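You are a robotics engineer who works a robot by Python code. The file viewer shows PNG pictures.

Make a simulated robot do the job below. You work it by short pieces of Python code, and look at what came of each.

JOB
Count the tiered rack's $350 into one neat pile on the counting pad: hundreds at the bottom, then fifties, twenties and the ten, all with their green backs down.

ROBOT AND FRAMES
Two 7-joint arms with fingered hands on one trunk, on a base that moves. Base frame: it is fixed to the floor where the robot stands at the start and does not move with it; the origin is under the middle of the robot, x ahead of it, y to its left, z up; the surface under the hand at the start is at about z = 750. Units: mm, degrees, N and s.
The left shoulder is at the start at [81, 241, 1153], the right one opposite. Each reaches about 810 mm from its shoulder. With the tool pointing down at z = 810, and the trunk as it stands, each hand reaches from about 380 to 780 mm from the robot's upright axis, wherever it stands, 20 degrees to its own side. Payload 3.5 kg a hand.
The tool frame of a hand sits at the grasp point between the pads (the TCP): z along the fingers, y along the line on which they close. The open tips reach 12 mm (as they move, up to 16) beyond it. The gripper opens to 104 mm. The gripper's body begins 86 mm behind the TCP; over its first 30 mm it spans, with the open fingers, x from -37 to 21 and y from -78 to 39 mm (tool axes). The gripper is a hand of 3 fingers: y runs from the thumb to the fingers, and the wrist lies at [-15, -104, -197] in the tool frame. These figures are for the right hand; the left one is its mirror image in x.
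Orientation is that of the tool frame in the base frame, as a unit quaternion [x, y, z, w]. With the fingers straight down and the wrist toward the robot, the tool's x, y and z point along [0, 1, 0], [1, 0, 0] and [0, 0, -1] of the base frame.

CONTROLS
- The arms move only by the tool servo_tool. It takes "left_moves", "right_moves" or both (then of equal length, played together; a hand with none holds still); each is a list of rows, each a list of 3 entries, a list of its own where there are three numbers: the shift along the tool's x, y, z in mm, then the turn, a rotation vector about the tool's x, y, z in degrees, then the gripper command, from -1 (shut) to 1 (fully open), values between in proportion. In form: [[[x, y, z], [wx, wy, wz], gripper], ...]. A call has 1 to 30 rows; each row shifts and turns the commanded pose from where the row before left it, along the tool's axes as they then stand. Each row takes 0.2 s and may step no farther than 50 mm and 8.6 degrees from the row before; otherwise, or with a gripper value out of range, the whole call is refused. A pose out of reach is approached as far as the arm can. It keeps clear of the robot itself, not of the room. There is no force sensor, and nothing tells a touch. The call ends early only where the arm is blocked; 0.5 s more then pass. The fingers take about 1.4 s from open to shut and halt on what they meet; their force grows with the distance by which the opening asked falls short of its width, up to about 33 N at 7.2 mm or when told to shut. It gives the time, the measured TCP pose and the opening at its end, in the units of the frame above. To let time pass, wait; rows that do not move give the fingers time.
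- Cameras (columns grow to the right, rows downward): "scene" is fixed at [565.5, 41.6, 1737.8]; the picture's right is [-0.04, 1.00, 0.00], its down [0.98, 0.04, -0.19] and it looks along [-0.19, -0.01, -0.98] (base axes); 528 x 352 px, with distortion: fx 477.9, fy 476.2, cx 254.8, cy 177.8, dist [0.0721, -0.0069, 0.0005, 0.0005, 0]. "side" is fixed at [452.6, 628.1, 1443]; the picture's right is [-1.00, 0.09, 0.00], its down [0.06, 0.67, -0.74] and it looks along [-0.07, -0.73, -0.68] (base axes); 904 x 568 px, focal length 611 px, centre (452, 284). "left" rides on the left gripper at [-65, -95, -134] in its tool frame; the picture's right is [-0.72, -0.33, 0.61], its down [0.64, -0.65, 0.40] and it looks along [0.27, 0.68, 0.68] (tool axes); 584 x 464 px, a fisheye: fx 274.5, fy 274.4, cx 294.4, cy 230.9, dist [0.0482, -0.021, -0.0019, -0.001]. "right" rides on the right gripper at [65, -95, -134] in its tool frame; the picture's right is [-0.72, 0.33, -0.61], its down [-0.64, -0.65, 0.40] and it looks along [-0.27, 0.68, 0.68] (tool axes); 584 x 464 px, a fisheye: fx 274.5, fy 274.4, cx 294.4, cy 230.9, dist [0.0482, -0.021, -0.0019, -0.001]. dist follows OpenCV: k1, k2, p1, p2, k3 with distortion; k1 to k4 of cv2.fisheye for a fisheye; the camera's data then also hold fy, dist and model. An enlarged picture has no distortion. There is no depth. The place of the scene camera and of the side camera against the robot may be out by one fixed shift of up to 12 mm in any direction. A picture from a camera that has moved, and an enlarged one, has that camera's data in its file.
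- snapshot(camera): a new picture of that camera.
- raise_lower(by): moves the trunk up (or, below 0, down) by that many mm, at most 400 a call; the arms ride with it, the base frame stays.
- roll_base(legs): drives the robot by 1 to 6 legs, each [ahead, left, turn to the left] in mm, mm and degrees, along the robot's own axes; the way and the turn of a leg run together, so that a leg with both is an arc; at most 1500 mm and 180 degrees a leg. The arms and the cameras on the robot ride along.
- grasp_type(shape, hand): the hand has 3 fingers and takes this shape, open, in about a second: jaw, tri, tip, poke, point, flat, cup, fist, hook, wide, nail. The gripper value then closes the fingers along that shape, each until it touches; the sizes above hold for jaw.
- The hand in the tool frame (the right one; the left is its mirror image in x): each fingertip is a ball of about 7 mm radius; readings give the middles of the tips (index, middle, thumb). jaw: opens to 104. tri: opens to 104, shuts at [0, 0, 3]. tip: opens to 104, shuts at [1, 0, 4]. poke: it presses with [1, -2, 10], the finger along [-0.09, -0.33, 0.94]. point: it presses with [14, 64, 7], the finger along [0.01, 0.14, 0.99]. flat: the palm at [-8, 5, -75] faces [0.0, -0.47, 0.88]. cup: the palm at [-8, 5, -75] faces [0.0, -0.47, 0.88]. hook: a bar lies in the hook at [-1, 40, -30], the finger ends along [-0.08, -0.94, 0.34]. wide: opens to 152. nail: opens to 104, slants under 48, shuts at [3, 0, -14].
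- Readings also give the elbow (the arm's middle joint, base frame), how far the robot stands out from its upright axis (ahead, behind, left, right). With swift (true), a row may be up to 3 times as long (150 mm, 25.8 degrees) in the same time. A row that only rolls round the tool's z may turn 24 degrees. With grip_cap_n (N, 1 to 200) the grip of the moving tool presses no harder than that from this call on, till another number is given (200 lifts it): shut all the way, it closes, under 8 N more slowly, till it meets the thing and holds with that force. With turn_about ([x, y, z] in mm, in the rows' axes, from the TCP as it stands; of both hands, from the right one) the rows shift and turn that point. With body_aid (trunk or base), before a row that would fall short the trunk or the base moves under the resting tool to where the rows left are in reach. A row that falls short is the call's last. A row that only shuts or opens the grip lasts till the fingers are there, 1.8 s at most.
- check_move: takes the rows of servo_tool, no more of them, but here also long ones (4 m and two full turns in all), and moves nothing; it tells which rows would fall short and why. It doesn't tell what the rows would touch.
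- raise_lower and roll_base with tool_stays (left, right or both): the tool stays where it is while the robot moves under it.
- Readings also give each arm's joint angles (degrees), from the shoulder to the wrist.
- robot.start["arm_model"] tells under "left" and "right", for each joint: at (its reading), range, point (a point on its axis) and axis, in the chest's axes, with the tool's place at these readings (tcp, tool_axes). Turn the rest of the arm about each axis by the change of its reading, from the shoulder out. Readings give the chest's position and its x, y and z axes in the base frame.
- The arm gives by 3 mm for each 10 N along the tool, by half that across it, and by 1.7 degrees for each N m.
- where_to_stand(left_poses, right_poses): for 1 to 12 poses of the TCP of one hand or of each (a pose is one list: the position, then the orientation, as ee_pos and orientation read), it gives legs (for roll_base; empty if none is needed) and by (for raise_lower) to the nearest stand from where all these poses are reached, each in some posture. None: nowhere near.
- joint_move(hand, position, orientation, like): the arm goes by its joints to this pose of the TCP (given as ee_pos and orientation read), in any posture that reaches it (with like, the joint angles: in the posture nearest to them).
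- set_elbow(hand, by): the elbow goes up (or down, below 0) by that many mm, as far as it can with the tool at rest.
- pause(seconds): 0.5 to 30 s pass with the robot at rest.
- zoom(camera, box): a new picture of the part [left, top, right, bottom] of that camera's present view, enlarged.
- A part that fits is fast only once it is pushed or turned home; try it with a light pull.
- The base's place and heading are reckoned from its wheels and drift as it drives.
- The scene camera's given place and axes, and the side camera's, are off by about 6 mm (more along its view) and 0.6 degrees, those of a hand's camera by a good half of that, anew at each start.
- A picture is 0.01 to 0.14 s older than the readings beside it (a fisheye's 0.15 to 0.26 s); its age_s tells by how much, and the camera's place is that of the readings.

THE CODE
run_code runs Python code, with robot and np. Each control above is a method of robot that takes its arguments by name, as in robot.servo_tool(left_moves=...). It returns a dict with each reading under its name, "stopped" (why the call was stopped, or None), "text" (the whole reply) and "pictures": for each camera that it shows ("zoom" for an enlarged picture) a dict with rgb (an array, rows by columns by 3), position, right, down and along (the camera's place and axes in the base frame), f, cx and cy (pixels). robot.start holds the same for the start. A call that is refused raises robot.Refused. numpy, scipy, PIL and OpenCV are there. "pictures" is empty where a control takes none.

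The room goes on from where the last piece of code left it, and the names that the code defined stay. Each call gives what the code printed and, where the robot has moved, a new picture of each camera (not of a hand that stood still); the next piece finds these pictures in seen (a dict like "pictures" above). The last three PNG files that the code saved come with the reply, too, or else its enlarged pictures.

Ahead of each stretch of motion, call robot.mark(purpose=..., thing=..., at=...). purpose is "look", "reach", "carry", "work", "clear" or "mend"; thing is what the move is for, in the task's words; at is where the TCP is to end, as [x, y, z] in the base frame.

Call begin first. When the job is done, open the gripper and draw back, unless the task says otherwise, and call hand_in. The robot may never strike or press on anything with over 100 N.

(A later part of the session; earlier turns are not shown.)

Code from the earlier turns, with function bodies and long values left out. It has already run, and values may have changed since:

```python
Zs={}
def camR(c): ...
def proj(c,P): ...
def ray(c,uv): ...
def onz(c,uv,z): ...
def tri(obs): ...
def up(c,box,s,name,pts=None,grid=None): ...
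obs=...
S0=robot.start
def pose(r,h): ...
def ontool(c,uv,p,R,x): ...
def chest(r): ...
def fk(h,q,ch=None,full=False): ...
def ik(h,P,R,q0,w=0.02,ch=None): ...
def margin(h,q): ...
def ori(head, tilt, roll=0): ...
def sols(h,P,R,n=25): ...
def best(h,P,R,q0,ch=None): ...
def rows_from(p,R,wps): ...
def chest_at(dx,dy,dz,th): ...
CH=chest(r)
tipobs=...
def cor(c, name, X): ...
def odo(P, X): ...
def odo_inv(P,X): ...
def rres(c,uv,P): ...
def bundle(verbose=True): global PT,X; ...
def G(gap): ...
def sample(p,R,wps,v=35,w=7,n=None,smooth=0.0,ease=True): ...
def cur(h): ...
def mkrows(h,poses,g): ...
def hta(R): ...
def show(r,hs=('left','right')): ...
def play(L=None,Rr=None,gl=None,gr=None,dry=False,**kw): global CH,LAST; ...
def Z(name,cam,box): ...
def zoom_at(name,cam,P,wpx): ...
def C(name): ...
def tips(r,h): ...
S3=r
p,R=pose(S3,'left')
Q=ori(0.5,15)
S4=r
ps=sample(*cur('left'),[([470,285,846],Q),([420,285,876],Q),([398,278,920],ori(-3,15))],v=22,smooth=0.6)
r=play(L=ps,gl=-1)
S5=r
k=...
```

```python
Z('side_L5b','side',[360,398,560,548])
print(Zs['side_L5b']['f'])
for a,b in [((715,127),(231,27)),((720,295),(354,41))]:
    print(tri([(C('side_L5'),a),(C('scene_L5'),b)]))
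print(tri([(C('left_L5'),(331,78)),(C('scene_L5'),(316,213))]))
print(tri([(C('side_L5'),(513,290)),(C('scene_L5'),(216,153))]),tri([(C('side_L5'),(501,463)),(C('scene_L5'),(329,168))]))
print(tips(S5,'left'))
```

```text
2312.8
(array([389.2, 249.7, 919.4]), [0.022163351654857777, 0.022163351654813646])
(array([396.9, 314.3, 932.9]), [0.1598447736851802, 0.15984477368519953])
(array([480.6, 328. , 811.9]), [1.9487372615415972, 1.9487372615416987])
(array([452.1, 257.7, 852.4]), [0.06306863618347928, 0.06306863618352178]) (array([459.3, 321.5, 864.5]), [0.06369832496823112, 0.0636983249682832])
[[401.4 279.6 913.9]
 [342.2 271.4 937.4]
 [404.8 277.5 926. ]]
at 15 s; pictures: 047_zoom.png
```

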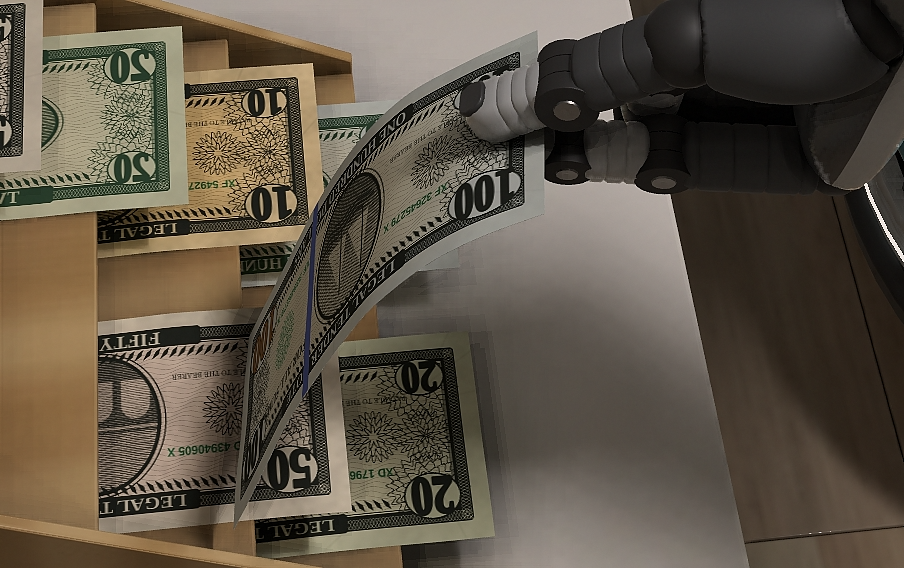

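```python
from scipy.optimize import minimize
fb=tri([(C('side_L5b'),(235,522)),(C('scene_L5'),(316,213))]); fa=tri([(C('side_L5b'),(250,340)),(C('scene_L5'),(206,199))]); print(fa,fb)
p,R=pose(S5,'left')
na=np.array([389.2,249.7,919.4]); nb=np.array([396.9,314.3,932.9])
e=(nb-na)/np.linalg.norm(nb-na); print('edge in tool',np.round(R.inv().apply(e),3).tolist(),'mid in tool',R.inv().apply((na+nb)/2-p-np.array([0,2.6,0])))
def shape(th0,h,Lg,L=144.,N=16,init=None,H=0.):
    ds=L/N
    def xz(th): return np.cumsum(np.cos(th))*ds,-np.cumsum(np.sin(th))*ds
    def E(th):
        d=np.diff(np.r_[np.radians(th0),th]); k=np.r_[2.,np.ones(N-1)]*Lg**3/ds
        x,z=xz(th); wz=np.r_[np.ones(N-1),0.5]*ds; pen=np.minimum(z+h,0)
        e=0.5*(k*d*d).sum()+(wz*z).sum()+0.5*300*(pen**2).sum()+H*L*x[-1]
        g=k*d; g[:-1]-=k[1:]*d[1:]
        gz=np.cumsum((wz+300*pen)[::-1])[::-1]
        g=g-gz*np.cos(th)*ds-H*L*np.sin(th)*ds
        return e/1e3,g/1e3
    s=minimize(E,init if init is not None else np.full(N,np.radians(th0)),jac=True,method='BFGS')
    x,z=xz(s.x); return s.x,x,z
for th0 in (20,31):
  for Lg in (70,80,90):
    th,x,z=shape(th0,1e3,Lg); print(th0,Lg,'end',x[-1].round(),z[-1].round(),'slope',np.degrees(th[-1]).round(),'s=81',x[8].round(),z[8].round())
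```

```text
(array([474.5, 265.4, 795.3]), [0.16244851798115714, 0.16244851798102375]) (array([481.1, 329.5, 812.9]), [0.3758117328601015, 0.37581173286022734])
edge in tool [-0.977, -0.214, 0.005] mid in tool [-1.3 -4.6 -7.6]
20 70 end 81.0 -115.0 slope 65.0 s=81 54.0 -58.0
20 80 end 96.0 -105.0 slope 56.0 s=81 60.0 -53.0
20 90 end 107.0 -95.0 slope 48.0 s=81 64.0 -48.0
31 70 end 70.0 -124.0 slope 69.0 s=81 46.0 -65.0
31 80 end 82.0 -116.0 slope 62.0 s=81 52.0 -61.0
31 90 end 92.0 -109.0 slope 56.0 s=81 56.0 -57.0
at 15 s; pictures: none, as the robot has not moved
```

```python
for th0 in (25,35):
    th=None; out=[]
    for h in (125,115,105,95,85,70,55,40,30,20,16):
        th,x,z=shape(th0,h,75,init=th); out.append((h,int(x[-1].round()),int(np.degrees(th[-1]).round())))
    print(th0,out)
PADC=np.mean([PT['P%d'%i] for i in (1,2,3,4)],0); u=(PT['P1']+PT['P2']-PT['P3']-PT['P4']); u[2]=0; u/=np.linalg.norm(u)
HD=np.degrees(np.arctan2(u[1],u[0])); vv=np.array([-u[1],u[0],0]); print(PADC,HD)
def padpt(s,t,h): return PADC+s*u+t*vv+np.array([0,0,h])
end=padpt(78-76-3,0,135)
ps=sample(*cur('left'),[([385,200,945],ori(-22,15,-3)),([400,0,945],ori(-65,15,-9)),(padpt(-30,0,160),ori(HD,15,-12.4)),(end,ori(HD,15,-12.4))],v=42,w=8,smooth=1.0)
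print(len(ps)); r=play(L=ps,gl=-1,dry=True)
for P,Qq in ps: print(P,hta(Qq))
```

```text
25 [(125, 83, 63), (115, 83, 63), (105, 97, 52), (95, 107, 43), (85, 116, 35), (70, 126, 24), (55, 132, 14), (40, 137, 4), (30, 139, 0), (20, 141, 0), (16, 142, 0)]
35 [(125, 71, 67), (115, 85, 57), (105, 98, 47), (95, 108, 38), (85, 116, 30), (70, 125, 19), (55, 131, 9), (40, 135, 0), (30, 138, 0), (20, 140, 0), (16, 141, 0)]
[ 441.1 -232.7  765.5] -88.14127983979331
15
every row is in reach
left fingertips at the last pose, as now bent (base frame): [[442.0, -234.0, 894.0], [431.0, -176.0, 919.0], [443.0, -238.0, 907.0]]
[395.4 261.8 925. ] [-6.9 15.1 -0.6]
[390.8 229.  934.4] [-14.8  15.2  -1.8]
[388.3 195.2 941.1] [-22.7  15.3  -3. ]
[388.6 159.8 944.2] [-30.5  15.4  -4.2]
[390.8 123.6 944.9] [-38.4  15.5  -5.3]
[393.5  87.  945. ] [-46.3  15.5  -6.4]
[396.4  50.3 944.8] [-54.   15.4  -7.5]
[400.2  13.2 944. ] [-61.2  15.3  -8.5]
[405.7 -24.8 942. ] [-67.2  15.2  -9.3]
[412.7 -63.7 938.8] [-72.2  15.2 -10.1]
[ 420.3 -102.8  935. ] [-76.7  15.2 -10.7]
[ 427.9 -141.8  930.6] [-81.1  15.1 -11.4]
[ 434.5 -179.6  923.2] [-84.8  15.1 -11.9]
[ 439.3 -214.9  909.3] [-87.3  15.  -12.3]
[ 441.  -231.7  900.5] [-88.1  15.  -12.4]
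at 15 s; pictures: scene, side
```

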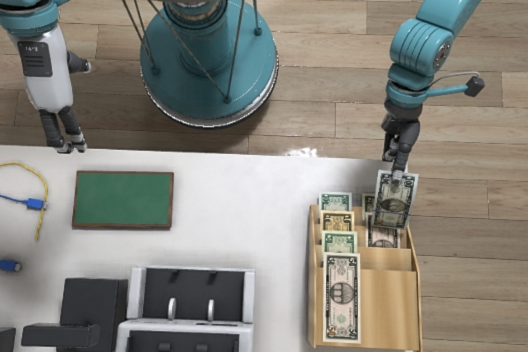

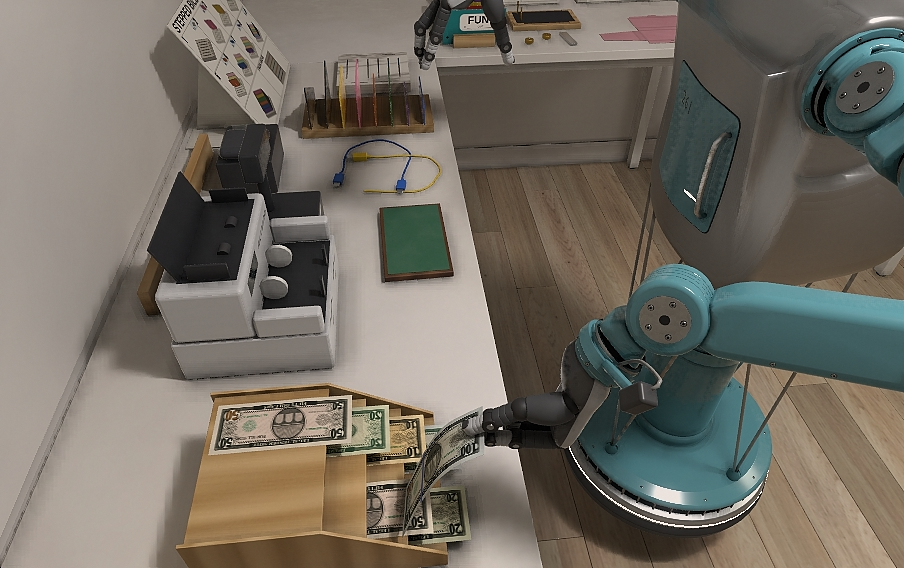

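```python
ps=sample(*cur('left'),[([388,258,955],ori(-9,15,-1)),([388,170,955],ori(-28,15,-4)),([400,0,945],ori(-65,15,-9)),(padpt(-35,0,155),ori(HD,15,-12.4),30),(end,ori(HD,15,-12.4),20)],v=42,w=8,smooth=0.8)
r=play(L=ps,gl=-1); S6=r
zoom_at('side_L6','side',PADC+[0,0,60],220); zoom_at('scene_L6','scene',PADC+[0,0,60],150); Z('right_L6','right',[120,170,320,370])
for k in ['side_L6','scene_L6','right_L6']: print(k,proj(C(k),tips(r,'left')).round(0).tolist())
```

```text
t 18.9 stopped None
left [ 440.3 -230.9  901.6] [-88.1  15.2 -12.3] gap 0.0 [[-1.0, 3.4, 4.1], [9.6, -2.5, -59.1], [-0.1, -7.4, 3.9]] [ 74.   9. -61.  63. -93.  76. -37.] cmd [ 441.  -231.7  900.5]
side_L6 [[446.0, 138.0], [480.0, 166.0], [441.0, 112.0]]
scene_L6 [[221.0, 157.0], [326.0, 133.0], [209.0, 157.0]]
right_L6 [[384.0, 295.0], [305.0, 230.0], [398.0, 290.0]]
at 19 s; pictures: scene, left, side, 051_zoom.png, 052_zoom.png, 053_zoom.png
```

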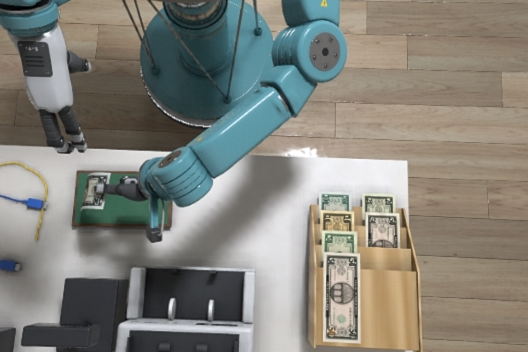

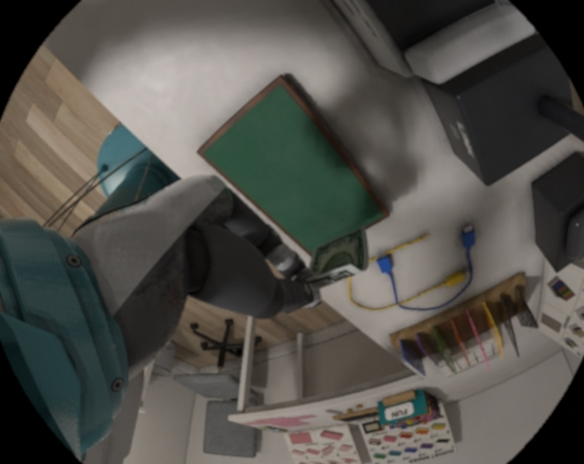

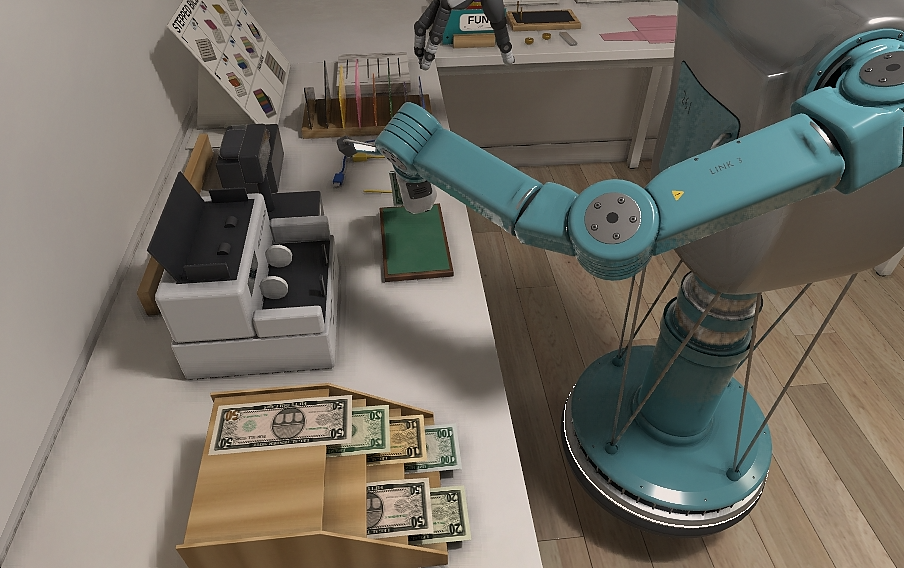

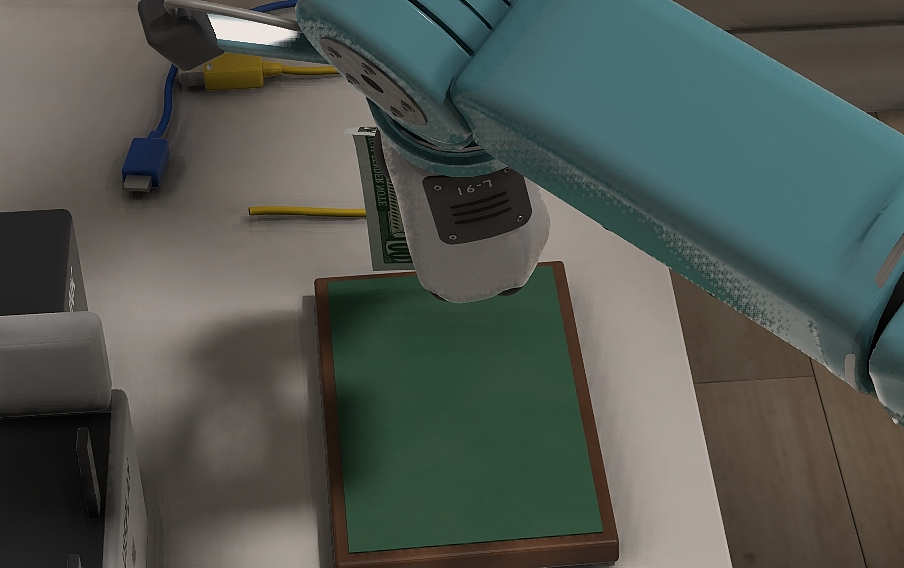

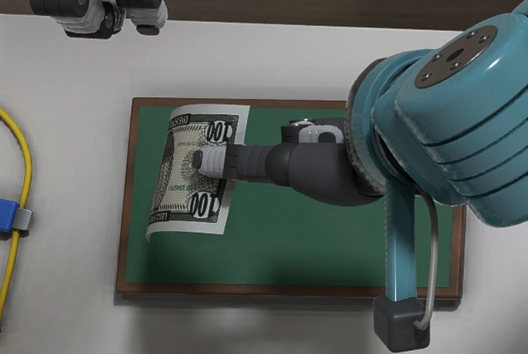

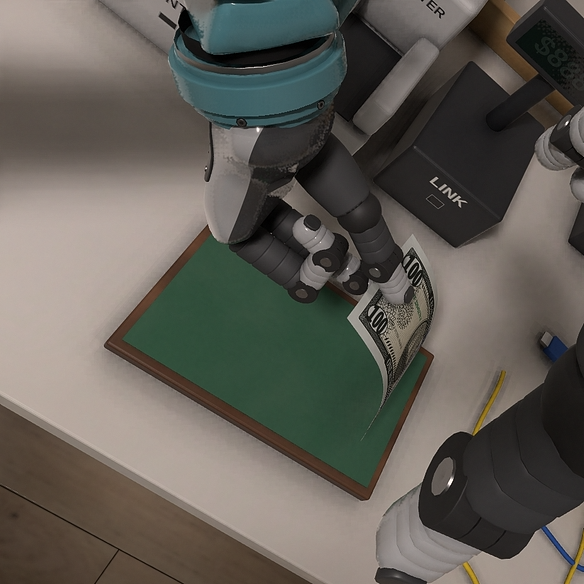

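```python
def inpad(P): d=np.array(P)-PADC; return np.array([d@u,d@vv,d[2]])
na=tri([(C('scene_L6'),(250,105)),(C('right_L6'),(348,317))]); nb=tri([(C('scene_L6'),(223,235)),(C('right_L6'),(413,234))])
print(inpad(na[0]),na[1],inpad(nb[0]),nb[1])
print('tips',[inpad(t) for t in tips(S6,'left')])
print('thumb seen',inpad(tri([(C('scene_L6'),(209,160)),(C('right_L6'),(398,290))])[0]))
print('pad in right',proj(C('right_L6'),[PT['P%d'%i] for i in (1,2,3,4)]).round(0).tolist())
Z('left_L6','left',[180,60,410,310]); Z('right_L6b','right',[215,240,290,335]); Z('scene_L6b','scene',[60,160,135,215])
print('pad in left',proj(C('left_L6'),[PT['P%d'%i] for i in (1,2,3,4)]).round(0).tolist())
```

```text
[-12.8 -26.3 137.9] [0.8368639220158421, 0.8368639220156631] [ -3.9  39.6 137.3] [0.8596273995353959, 0.859627399535413]
tips [array([  1.2,  -0.5, 131.6]), array([-57.7,  -9.6, 155.9]), array([  3.8,   1. , 142. ])]
thumb seen [  4.3   2.4 139.9]
pad in right [[428.0, 353.0], [368.0, 483.0], [122.0, 335.0], [226.0, 213.0]]
pad in left [[479.0, 373.0], [331.0, 456.0], [93.0, 236.0], [257.0, 74.0]]
at 19 s; pictures: 055_zoom.png, 056_zoom.png, 057_zoom.png
```

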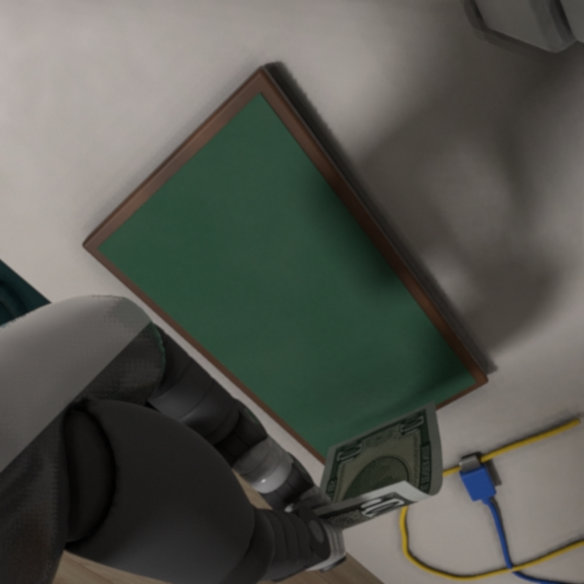

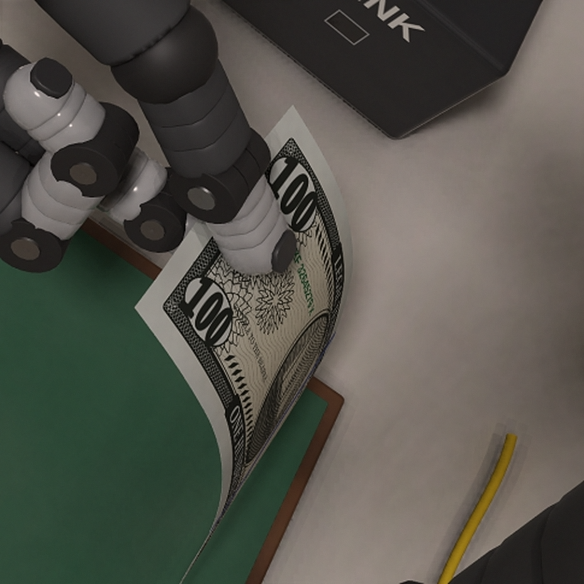

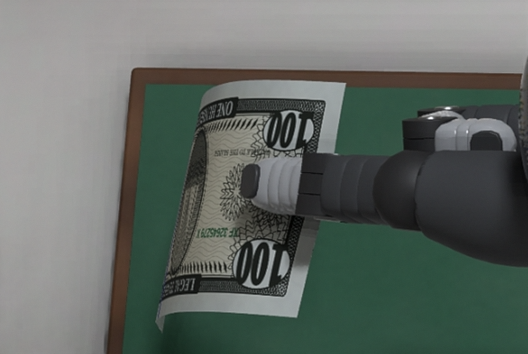

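```python
obs['left_L6']=dict(P1=(476,380),P3=(100,247),P4=(259,92))
obs['right_L6']=dict(P1=(428,356),P2=(367,487),P3=(122,337))
obs['left_L3']=dict(L3b=(351,209),L2b=(195,36))
tipobs+=[('side_L3',S3,'left',0,(441,336),1),('side_L3',S3,'left',2,(347,203),1),('scene_L3',S3,'left',0,(274,193),1),('scene_L3',S3,'left',2,(316,220),1),('left_L3',S3,'left',0,(188,232),.7),
 ('scene_L6',S6,'left',2,(209,160),1),('right_L6b',S6,'left',2,(258,247),1)]
bundle()
```

```text
[[1.44, 3.72, -2.82, -0.11, 0.11, 0.11], [-8.54, -2.94, 1.73, 0.2, -0.42, -0.09], [1.11, -3.3, -9.08, 0.34, 0.56, -0.09], [-1.61, -0.33, 5.06, -0.12, 0.21, -0.23]] [-0.36, 0.91, -0.11]
L1a [406.3 254.4 770.4]
L1b [405.7 320.8 770.3]
L2a [448.7 254.8 795.7]
L2b [447.9 321.1 795.7]
L3a [490.5 254.7 822.3]
L3b [489.8 321.1 822.2]
P1 [ 493.6 -326.3  766. ]
P2 [ 390.1 -329.3  765.9]
P3 [ 384.9 -142.7  765.9]
P4 [ 488.1 -140.   765.9]
R1a [406.8 166.2 770.4]
R1b [406.4 232.4 770.6]
R2a [448.8 166.4 795.8]
R2b [448.8 233.  795.8]
R3a [491.3 166.6 822.3]
R3b [490.5 233.  822.4]
R4a [532.9 167.1 848.9]
R4b [532.4 233.5 848.8]
R4c [689.4 167.8 849.2]
R4d [688.6 234.1 849.4]
('right_pad', 'P1', array([-1.3,  0.3]))
('left_L2', 'L1b', array([-0.9,  1.9]))
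('left_L2', 'L2a', array([-2. ,  1.1]))
('left_L2', 'L3b', array([-0.5,  1.3]))
('left_L6', 'P3', array([-1.7, -0.8]))
('left_L3', 'L2b', array([ 1.6, -0.6]))
('side_Lhand', 'left2', array([-0.5, -1.7]))
('scene_Rhand', 'right0', array([ 0.2, -1.6]))
('left_fing', 'left0', array([1.6, 0.2]))
('left_fing', 'left1', array([1.7, 0.6]))
('left_fing', 'left2', array([-0.4, -3.6]))
('side_L1', 'left0', array([-1.8,  0.7]))
('side_L1', 'left1', array([ 1.3, -1.4]))
('side_L3', 'left2', array([ 1.3, -0.6]))
('scene_L3', 'left0', array([-1.5,  0.9]))
('scene_L3', 'left2', array([-1.8, -0.4]))
('left_L3', 'left0', array([ 1.3, -0.5]))
('right_L6b', 'left2', array([-0.5, -1.5]))
at 19 s; pictures: none, as the robot has not moved
```

```python
PADC=np.mean([PT['P%d'%i] for i in (1,2,3,4)],0); u=(PT['P1']+PT['P2']-PT['P3']-PT['P4']); u[2]=0; u/=np.linalg.norm(u)
HD=np.degrees(np.arctan2(u[1],u[0])); vv=np.array([-u[1],u[0],0]); print(PADC,HD)
def T(*o):
    P,e=tri([(C(k),uv) for k,uv in o]); return inpad(P),np.round(e,1)
print('na',T(('scene_L6b',(346,82)),('right_L6b',(135,305))))
print('nb',T(('scene_L6b',(298,318)),('right_L6b',(293,105))))
print('fb',T(('side_L6',(373,270)),('left_L6',(435,405))),T(('side_L6',(373,270)),('scene_L6b',(163,333))))
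print('fa',T(('right_L6',(362,442)),('left_L6',(327,447))))
print([inpad(t) for t in tips(S6,'left')])
```

```text
[ 439.2 -234.6  765.9] -88.35966971520511
na (array([-14.6, -25.7, 139.8]), array([0.2, 0.2]))
nb (array([ -6. ,  40.1, 139.5]), array([0.4, 0.4]))
fb (array([81.8, 29.6, 14.8]), array([1.9, 1.9])) (array([74.1, 31.3, 18.8]), array([0., 0.]))
fa (array([ 67.5, -35.6,  19.8]), array([0.3, 0.3]))
[array([ -0.6,   1.5, 131.2]), array([-59.5,  -7.9, 155.4]), array([  2. ,   2.9, 141.6])]
at 19 s; pictures: none, as the robot has not moved
```

```python
LAY=[(119,73,15),(105,97,16),(95,107,17),(85,116,18),(70,126,20),(55,132,23),(40,137,26),(30,139.3,28),(18.5,141.3,30)]
def laypath(sfar,t,dyaw,roll,h0=0,dl=0):
    w=[]
    for h,x,tl in LAY:
        Qq=ori(HD+dyaw,tl,roll)
        w.append((padpt(sfar-x-dl,t,h+h0)-Qq.apply([0,0,3.9]),Qq))
    return w
w=laypath(78,-3.7,7,-12.4)
w0=(w[0][0]+[0,0,5],w[0][1],10)
ps=sample(*cur('left'),[w0]+[(a,b,14) for a,b in w],smooth=0.3)
print(len(ps))
r=play(L=ps,gl=-1); S7=r
zoom_at('scene_L7','scene',PADC,124); Z('right_L7','right',[160,235,290,365]); Z('left_L7','left',[220,130,440,400])
print([inpad(t) for t in tips(r,'left')])
```

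```text
12
t 21.9 stopped None
left [ 432.2 -166.6  787. ] [-81.4  29.8 -12.5] gap 0.0 [[-1.0, 3.4, 4.1], [9.6, -2.5, -59.1], [-0.1, -7.4, 3.9]] [  68.   14.  -69.   65. -102.   73.  -30.] cmd [ 433.1 -168.1  786.4]
[array([-66.4,  -4.6,  16. ]), array([-115.7,  -19.7,   54.4]), array([-61.4,  -2.5,  25.4])]
at 22 s; pictures: scene, left, side, 059_zoom.png, 060_zoom.png, 061_zoom.png
```

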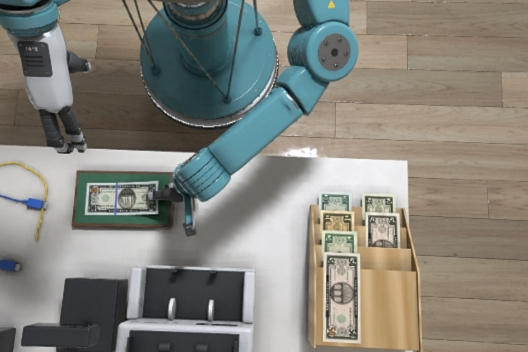

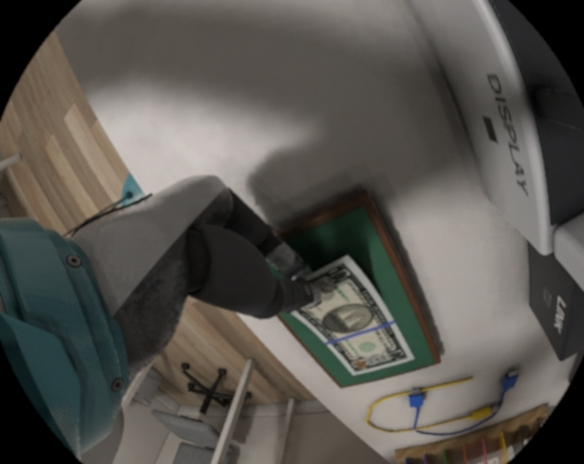

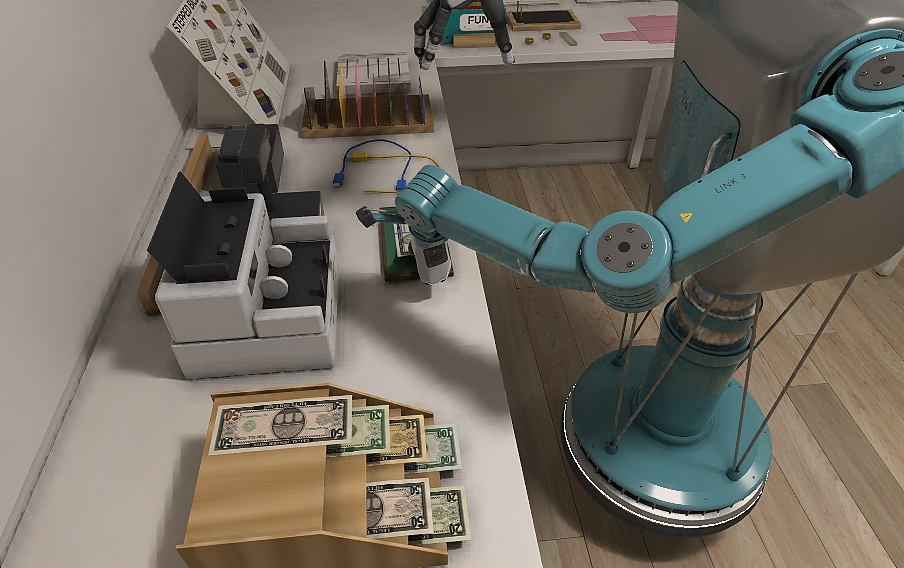

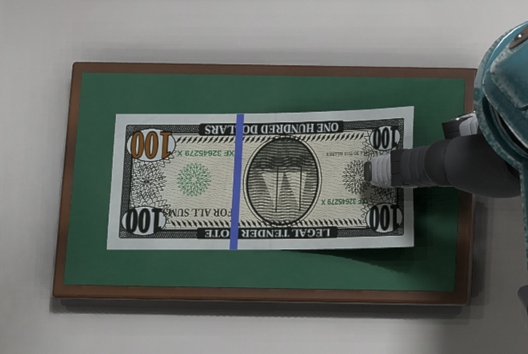

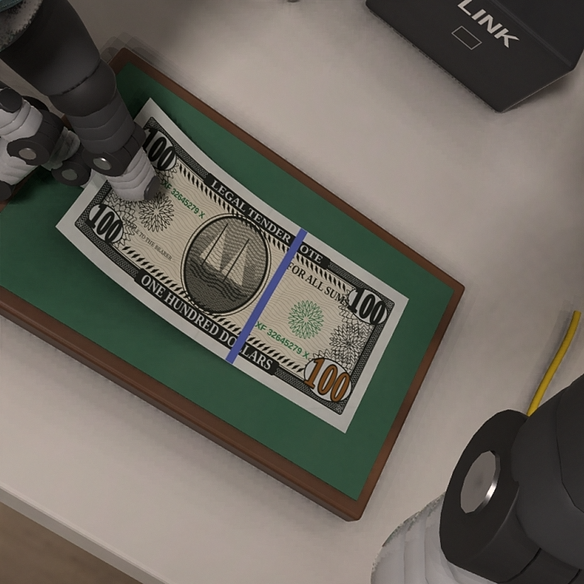

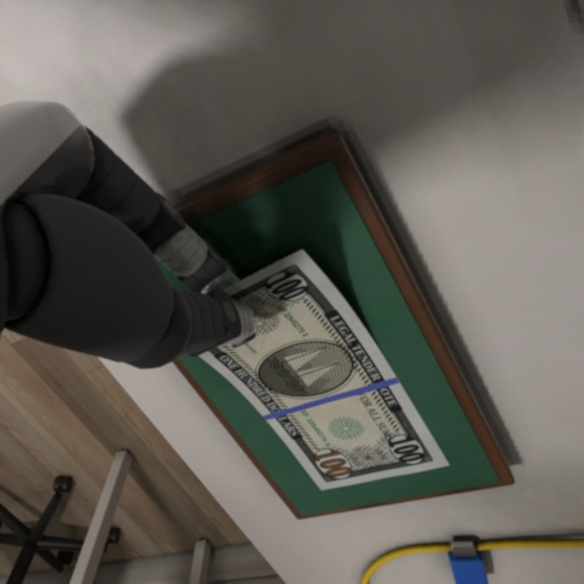

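```python
print('na',T(('scene_L7',(414,106)),('right_L7',(55,227))))
print('nb',T(('scene_L7',(413,246)),('right_L7',(151,97))))
print('fa',T(('scene_L7',(116,114)),('right_L7',(345,433))))
print('fb',T(('scene_L7',(107,250)),('right_L7',(408,299))))
print('stripe',T(('scene_L7',(241,114)),('right_L7',(229,361))),T(('scene_L7',(233,250)),('right_L7',(305,230))))
print('thumb',T(('scene_L7',(381,167)),('right_L7',(137,181))))
```

```text
na (array([-75. , -32.8,  26.5]), array([0.1, 0.1]))
nb (array([-77.2,  33.1,  21.8]), array([0.2, 0.2]))
fa (array([ 75.6, -31.5,  -1.5]), array([0., 0.]))
fb (array([74.8, 34.9, -2.5]), array([0.1, 0.1]))
stripe (array([ 14.5, -32.2,   0.2]), array([0.2, 0.2])) (array([14.1, 33.9, -1.7]), array([0.1, 0.1]))
thumb (array([-61.7,  -2.9,  29.9]), array([0.3, 0.3]))
at 22 s; pictures: none, as the robot has not moved
```

```python
P,Qq=cur('left')
robot.mark(purpose='clear',thing='face-up hundred on the pad',at=(P-28*u).tolist())
P1_=P+[0,0,-2]
ps=[(P1_,Qq),(P1_,Qq),(P1_,Qq),(P1_-10*u,Qq),(P1_-28*u,Qq)]
r=play(L=ps,gl=G(8)); S8=r
zoom_at('scene_L8','scene',PADC,124); Z('right_L8','right',[160,235,290,365])
print([inpad(t) for t in tips(r,'left')])
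```

```text
t 23.3 stopped None
left [ 430.9 -140.2  784.4] [-81.4  29.8 -12.5] gap 8.2 [[-0.3, 10.3, 3.7], [8.9, -3.6, -48.1], [-0.2, -11.5, 3.6]] [  68.   17.  -68.   67. -101.   73.  -32.] cmd [ 432.3 -140.1  784.4]
[array([-96.1,  -7.7,   7.8]), array([-132.3,  -18.1,   47.1]), array([-86.3,  -1.9,  26.4])]
at 23 s; pictures: scene, left, side, 064_zoom.png, 065_zoom.png
```

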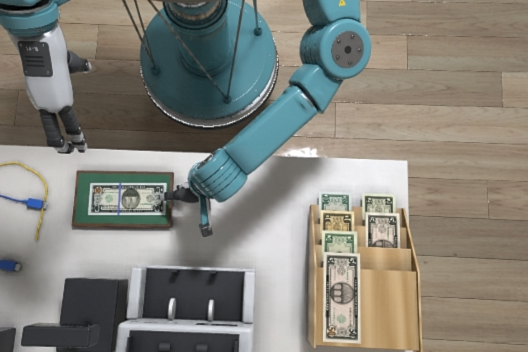

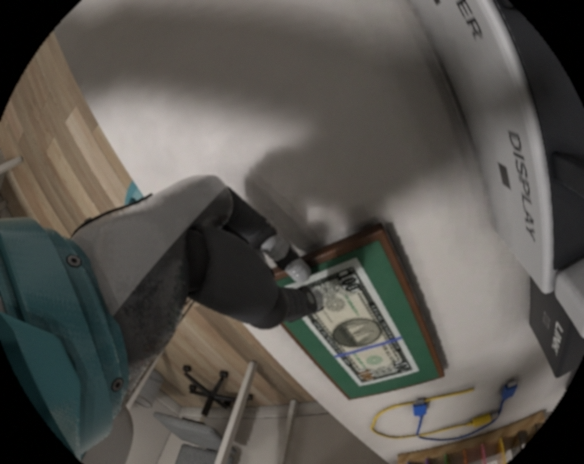

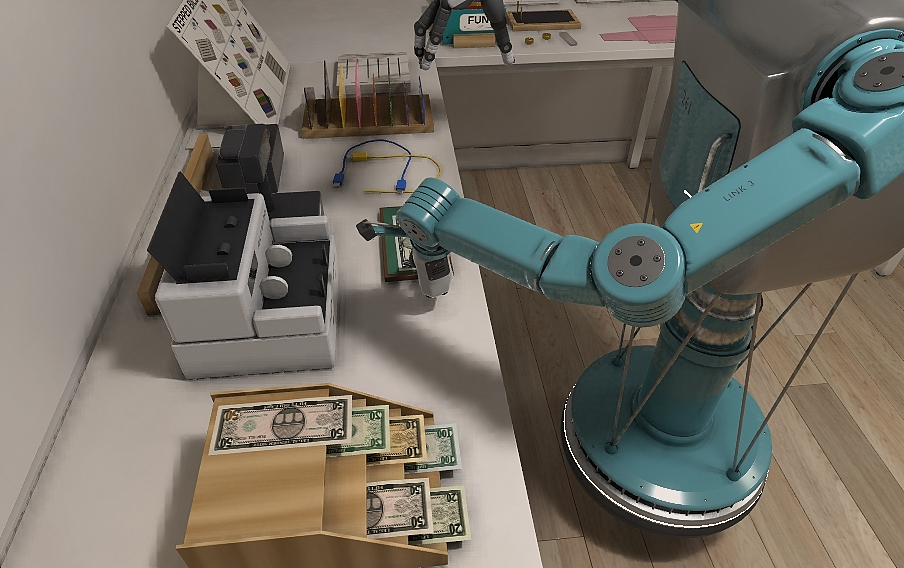

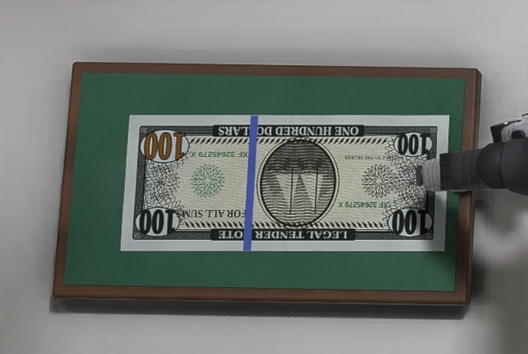

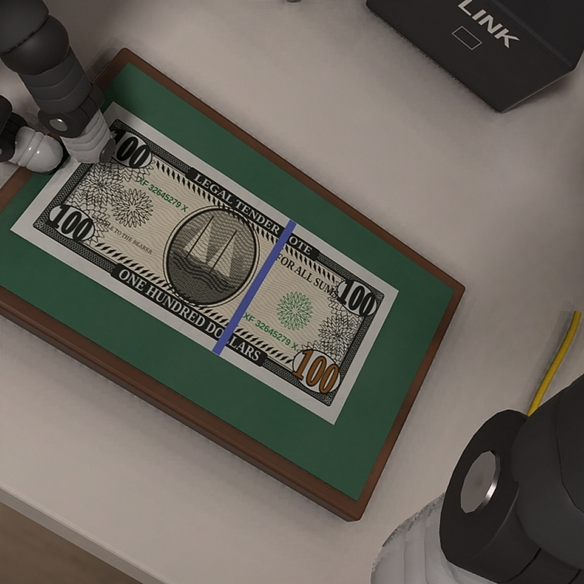

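```python
PADZ=764.
def flat(k,uvs,z=None):
    Q=np.array([inpad(onz(C(k),uv,z or PADZ)) for uv in uvs]) # fa, fb, nb, na
    c=Q.mean(0); d=(Q[0]+Q[1]-Q[2]-Q[3])/2
    print(k,'centre',c[:2],'yaw',np.degrees(np.arctan2(d[1],d[0])).round(1),'len',np.linalg.norm(d).round(1),Q[:,:2].tolist() and Q[:,:2].round(1).tolist()); return Q
flat('scene_L8',[(129,115),(120,250),(444,251),(449,116)])
flat('scene_L8',[(83,74),(65,284),(454,291),(464,80)])
p,R=pose(S5,'left')
for n,uv,x in [('th tip',(675,197),0),('th IP',(741,199),-9),('th MCP',(848,130),0),('idx DIP',(743,258),-9),('idx PIP',(831,266),-12)]:
    print(n,ontool(C('side_L5'),uv,p+[0,1.5,0],R,x))
q=np.array(S5['left_joint angles'])
for dz in (0,-60,-110):
    ch=(CH[0]+[0,0,dz],CH[1]); print('trunk',dz); q=np.array(S5['left_joint angles'])
    for n,P,Qq in [('out',[320,200,900],ori(0,15)),('a',[350,150,930],ori(10,50)),('b',[380,60,930],ori(45,80)),('c',[410,-80,925],ori(80,105)),('hover',padpt(20,0,150),ori(HD,60,180)),('lay',padpt(-70,0,22),ori(HD,45,180))]:
        q,e=best('left',np.array(P,float),Qq,q,ch); pts=fk('left',q,ch,True)[2]
        print('  ',n,q.round(0),round(margin('left',q)),round(e,1),pts[3].round(0),pts[5].round(0))
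```

```text
scene_L8 centre [-9.   0.7] yaw 0.8 len 156.0 [[69.5, -31.2], [68.4, 34.8], [-87.5, 32.6], [-86.5, -33.3]]
scene_L8 centre [0.2 0.2] yaw 0.0 len 186.7 [[93.6, -51.1], [93.5, 51.6], [-93.3, 51.7], [-92.9, -51.3]]
th tip [  0.  -10.3   3.3]
th IP [ -9.  -16.8 -16.5]
th MCP [  0.  -26.7 -49.8]
idx DIP [ -9.   12.5 -10.8]
idx PIP [-12.   20.  -34.9]
trunk 0
   out [ -40.   95.   22.  141. -150.   55.   77.] 3 0.0 [  -3.  390. 1156.] [ 157.  185. 1052.]
   a [-45. 128.  44. 116. -80.  65.  64.] 19 0.0 [ 127.  315. 1252.] [ 307.  127. 1148.]
   b [-62. 147.  58.  78. -43.  78.  75.] 0 0.0 [ 208.  236. 1218.] [ 439.   98. 1142.]
   c [-69. 153.  57.  71. -12.  55.  87.] -6 0.1 [ 229.  205. 1189.] [ 451.   67. 1089.]
   hover [-84. 170.  70.  61.  -5.  36.  88.] -23 3.4 [ 251.  118. 1125.] [ 445.  -63. 1035.]
   lay [-93. 172.  34.  45.  55.  62.  40.] -27 14.0 [ 239.  116. 1062.] [429.  49. 868.]
trunk -60
   out [ -17.   86.   17.  145. -133.   67.   61.] -1 0.0 [ -32.  392. 1067.] [ 157.  185. 1052.]
   a [-41. 126.  52. 115. -74.  76.  61.] 21 0.0 [ 113.  322. 1202.] [ 307.  127. 1148.]
   b [-59. 145.  65.  77. -44.  86.  79.] 2 0.0 [ 201.  241. 1173.] [ 439.   98. 1142.]
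   c [-66. 151.  64.  73. -18.  59.  96.] -4 0.1 [ 221.  215. 1149.] [ 451.   67. 1089.]
   hover [-79. 167.  76.  64. -15.  37. 100.] -20 2.0 [ 252.  129. 1089.] [ 447.  -64. 1034.]
   lay [-87. 167.  41.  53.  48.  60.  45.] -21 3.9 [ 245.  138. 1036.] [441.  49. 857.]
trunk -110
   out [ -21.   87.   35.  146. -120.   73.   58.] -2 0.0 [ -30.  392. 1029.] [ 157.  185. 1052.]
   a [-38. 126.  58. 112. -70.  83.  60.] 21 0.0 [ 106.  322. 1162.] [ 307.  127. 1148.]
   b [-58. 145.  71.  74. -44.  94.  82.] 2 0.0 [ 198.  240. 1134.] [ 439.   98. 1142.]
   c [-63. 150.  70.  72. -22.  64. 103.] -3 0.1 [ 217.  218. 1112.] [ 451.   67. 1088.]
   hover [-76. 166.  81.  65. -23.  40. 110.] -19 1.7 [ 250.  134. 1059.] [ 447.  -64. 1034.]
   lay [-81. 163.  47.  61.  42.  56.  49.] -16 1.2 [ 245.  160. 1016.] [445.  49. 855.]
at 23 s; pictures: none, as the robot has not moved
```

```python
print('lay 45'); sols('left',padpt(-70,0,22),ori(HD,45,180),30)
print('lay 60'); sols('left',padpt(-70,0,22),ori(HD,60,180),30)
print('hover'); sols('left',padpt(20,0,150),ori(HD,60,180),30)
print('mid'); sols('left',[380,60,930],ori(45,80),20)
```

```text
lay 45
   [ 58.  -1. -14.  23. -85.  79.  72.] m 21 elbow [194.  76. 971.]
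   [ 63.   5. -56.  23. -42.  71.  68.] m 21 elbow [201.  94. 982.]
   [ 64.   6. -64.  23. -33.  70.  66.] m 21 elbow [203.  96. 985.]
   [ 65.   6. -70.  23. -28.  70.  65.] m 21 elbow [205.  97. 987.]
   [ 64.   6. -62.  23. -36.  70.  67.] m 21 elbow [203.  96. 984.]
   [ 66.   7. -74.  23. -23.  69.  65.] m 21 elbow [206.  98. 989.]
   [ 67.   7. -78.  23. -19.  69.  64.] m 21 elbow [207.  98. 991.]
   [  61.    4.  -48.   23.  129.  -73. -111.] m 21 elbow [199.  91. 979.]
lay 60
   [ 73.  15. -89.  46. -28.  51.  80.] m 38 elbow [ 218.  141. 1018.]
   [ 69.  14. -77.  46. -41.  53.  84.] m 37 elbow [ 210.  139. 1003.]
   [ 62.  11. -57.  46. -63.  60.  90.] m 34 elbow [197. 127. 979.]
   [ 57.   7. -40.  45. 101. -66. -87.] m 30 elbow [187. 111. 963.]
   [ 53.   1. -22.  45.  83. -74. -87.] m 24 elbow [178.  87. 951.]
   [  52.   -2.  -14.   46. -105.   77.   92.] m 21 elbow [174.  74. 948.]
   [ 52.  -4.  -9.  45.  71. -79. -88.] m 19 elbow [173.  67. 948.]
   [  88.   10. -131.   45.   25.   50.   58.] m 16 elbow [ 241.  121. 1071.]
hover
   [ 87.  11. -92.  58. -33.  41. 102.] m 34 elbow [ 245.  119. 1086.]
   [  93.   10. -103.   58.  -16.   38.   94.] m 33 elbow [ 250.  117. 1109.]
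   [  93.   10. -103.   58.  -16.   38.   94.] m 33 elbow [ 250.  116. 1109.]
   [ 74.   8. -64.  58. 114. -51. -65.] m 31 elbow [ 229.  108. 1033.]
   [ 84.  11. -85.  58. 138. -43. -74.] m 26 elbow [ 242.  119. 1073.]
   [ 66.   2. -44.  58.  93. -62. -62.] m 25 elbow [ 213.   82. 1001.]
   [ 61.  -4. -29.  58.  79. -71. -63.] m 19 elbow [201.  55. 985.]
   [ 105.    4. -131.   58. -151.  -40. -110.] m 13 elbow [ 254.   89. 1163.]
mid
   [ 112.   36. -113.   78.  131.  -82. -102.] m 33 elbow [ 208.  245. 1197.]
   [ 92.  37. -79.  78. 110. -97. -93.] m 18 elbow [ 206.  251. 1123.]
   [ 87.  36. -70.  78. -76. 101.  88.] m 14 elbow [ 206.  247. 1104.]
   [ 82.  35. -62.  78. -81. 106.  89.] m 9 elbow [ 205.  241. 1086.]
   [ 82.  35. -62.  78. -81. 106.  89.] m 9 elbow [ 205.  241. 1085.]
   [ 127.   26. -143.   78.  -25.   71.   64.] m 4 elbow [ 209.  205. 1261.]
   [-62. 147.  56.  78. -42.  77.  74.] m 0 elbow [ 208.  235. 1221.]
   [-62. 147.  56.  78. -42.  77.  74.] m 0 elbow [ 208.  235. 1221.]
at 23 s; pictures: none, as the robot has not moved
```

```python
def CF(S,cam): return cor(S['pictures'][cam],cam,X)
print('table corner',tri([(CF(S3,'left'),(209,52)),(CF(S4,'left'),(191,24)),(CF(S5,'left'),(266,96)),(CF(S3,'scene'),(408,160))]))
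print('rack foot',tri([(C('right_rack'),(325,483)),(C('left_rack'),(474,347))]))
Qp=ori(0.5,20)
ps=sample(*cur('left'),[([425,-95,818],ori(-75,28,-10)),([385,60,835],ori(-35,22,-4)),([378,170,808],ori(-5,20),30),([396,197.5,789],Qp,16)],v=42,w=8,smooth=0.8)
r=robot.check_move(left_moves=mkrows('left',ps,G(40))); print(len(ps),r['text'])
if 'every row' in r['text']:
    robot.mark(purpose='reach',thing='green-side-up hundred in the rack',at=[422,198,787])
    r=play(L=ps,gl=[G(8),G(20)]+[G(40)]*(len(ps)-2)); S9=r
    print(tips(r,'left'))
    zoom_at('side_L9','side',[395,199,780],150); zoom_at('scene_L9','scene',[395,199,780],90); Z('left_L9','left',[240,190,400,350])
    for k in ['side_L9','scene_L9','left_L9']: print(k,proj(C(k),tips(r,'left')).round(0).tolist(),proj(C(k),[PT['R1a'],PT['R1b']]).round(0).tolist())
```

```text
Traceback (most recent call last):
  File "code33", line 3, in <module>
    print('table corner',tri([(CF(S3,'left'),(209,52)),(CF(S4,'left'),(191,24)),(CF(S5,'left'),(266,96)),(CF(S3,'scene'),(408,160))]))
                               ~~^^^^^^^^^^^
  File "code33", line 2, in CF
    def CF(S,cam): return cor(S['pictures'][cam],cam,X)
                              ~~~~~~~~~~~~~^^^^^
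KeyError: 'left'
at 23 s; pictures: none, as the robot has not moved
```

```python
def CF(zname):
    cam=zname.split('_')[0]; c=dict(S0['pictures'][cam])
    for k in ('position','right','down','along'): c[k]=Zs[zname][k]
    return cor(c,cam,X)
print('table corner',tri([(CF('left_L3'),(209,52)),(CF('left_L4'),(191,24)),(CF('left_L5'),(266,96)),(CF('scene_L3'),(408,160))]))
print('rack foot',tri([(C('right_rack'),(325,483)),(C('left_rack'),(474,347))]))
print('pad foot',[T(('right_L7',(351,521)),('left_L7',(300,520)))], inpad(onz(C('side_pad'),(256,518),750)),inpad(onz(C('side_pad'),(254,489),763)))
Qp=ori(0.5,20)
ps=sample(*cur('left'),[([425,-95,818],ori(-75,28,-10)),([385,60,835],ori(-35,22,-4)),([378,170,808],ori(-5,20),30),([396,197.5,789],Qp,16)],v=42,w=8,smooth=0.8)
r=robot.check_move(left_moves=mkrows('left',ps,G(40))); print(len(ps),r['text'])
```

```text
table corner (array([325.9, 351.6, 741.4]), [2.916433170700503, 2.7859437303326056, 7.482089293549789, 4.630733635763649])
rack foot (array([436.3, 151.8, 746. ]), [0.6067473977729443, 0.6067473977728531])
pad foot [(array([ 97.1, -58. ,  -0.7]), array([2.5, 2.5]))] [-94.9  57.8 -15.9] [-96.4  57.5  -2.9]
14 every row is in reach
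left fingertips at the last pose, as now bent (base frame): [[396.0, 199.0, 778.0], [352.0, 188.0, 810.0], [403.0, 198.0, 800.0]]
at 23 s; pictures: scene, side
```

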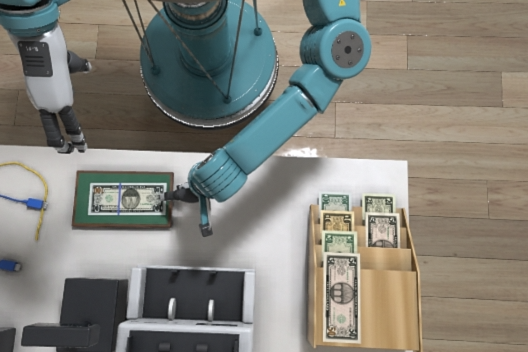

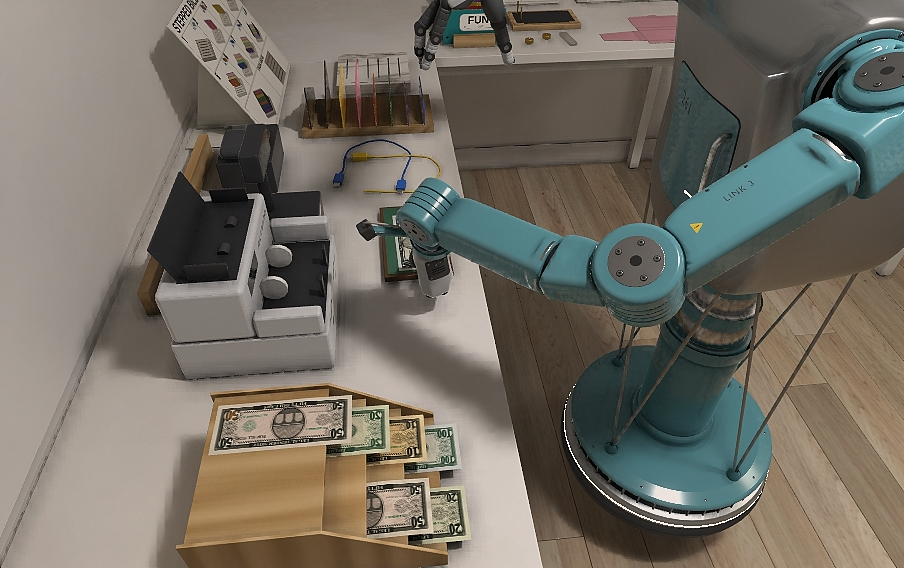

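```python
ps=sample(*cur('left'),[([425,-95,818],ori(-75,28,-10)),([385,60,835],ori(-35,22,-4)),([378,170,808],ori(-5,20),30),([396,197,786],Qp,16)],v=42,w=8,smooth=0.8)
robot.mark(purpose='reach',thing='green-side-up hundred in the rack',at=[422,198,786])
r=play(L=ps,gl=[G(8),G(20)]+[G(40)]*(len(ps)-2)); S9=r
print(tips(r,'left'))
zoom_at('side_L9','side',[395,199,780],150); zoom_at('scene_L9','scene',[395,199,780],90); Z('left_L9','left',[240,190,400,350])
for k in ['side_L9','scene_L9','left_L9']: print(k,proj(C(k),tips(r,'left')).round(0).tolist(),proj(C(k),[PT['R1a'],PT['R1b']]).round(0).tolist())
```

```text
t 26.5 stopped None
left [395.4 196.6 785.4] [ 0.2 19.9  0. ] gap 37.6 [[0.0, 25.8, 3.5], [8.9, -3.6, -48.1], [-0.3, -28.2, 2.8]] [  36.   64.  -53.  114. -149.   57.   55.] cmd [396. 197. 786.]
[[389.9 196.6 760. ]
 [351.4 187.5 805.2]
 [407.6 196.9 811. ]]
side_L9 [[474.0, 327.0], [659.0, 152.0], [393.0, 197.0]] [[380.0, 184.0], [416.0, 458.0]]
scene_L9 [[254.0, 175.0], [251.0, 39.0], [279.0, 200.0]] [[171.0, 213.0], [361.0, 221.0]]
left_L9 [[183.0, 235.0], [6.0, 292.0], [275.0, 447.0]] [[143.0, 383.0], [364.0, 204.0]]
at 27 s; pictures: scene, left, side, 070_zoom.png, 071_zoom.png, 072_zoom.png
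```

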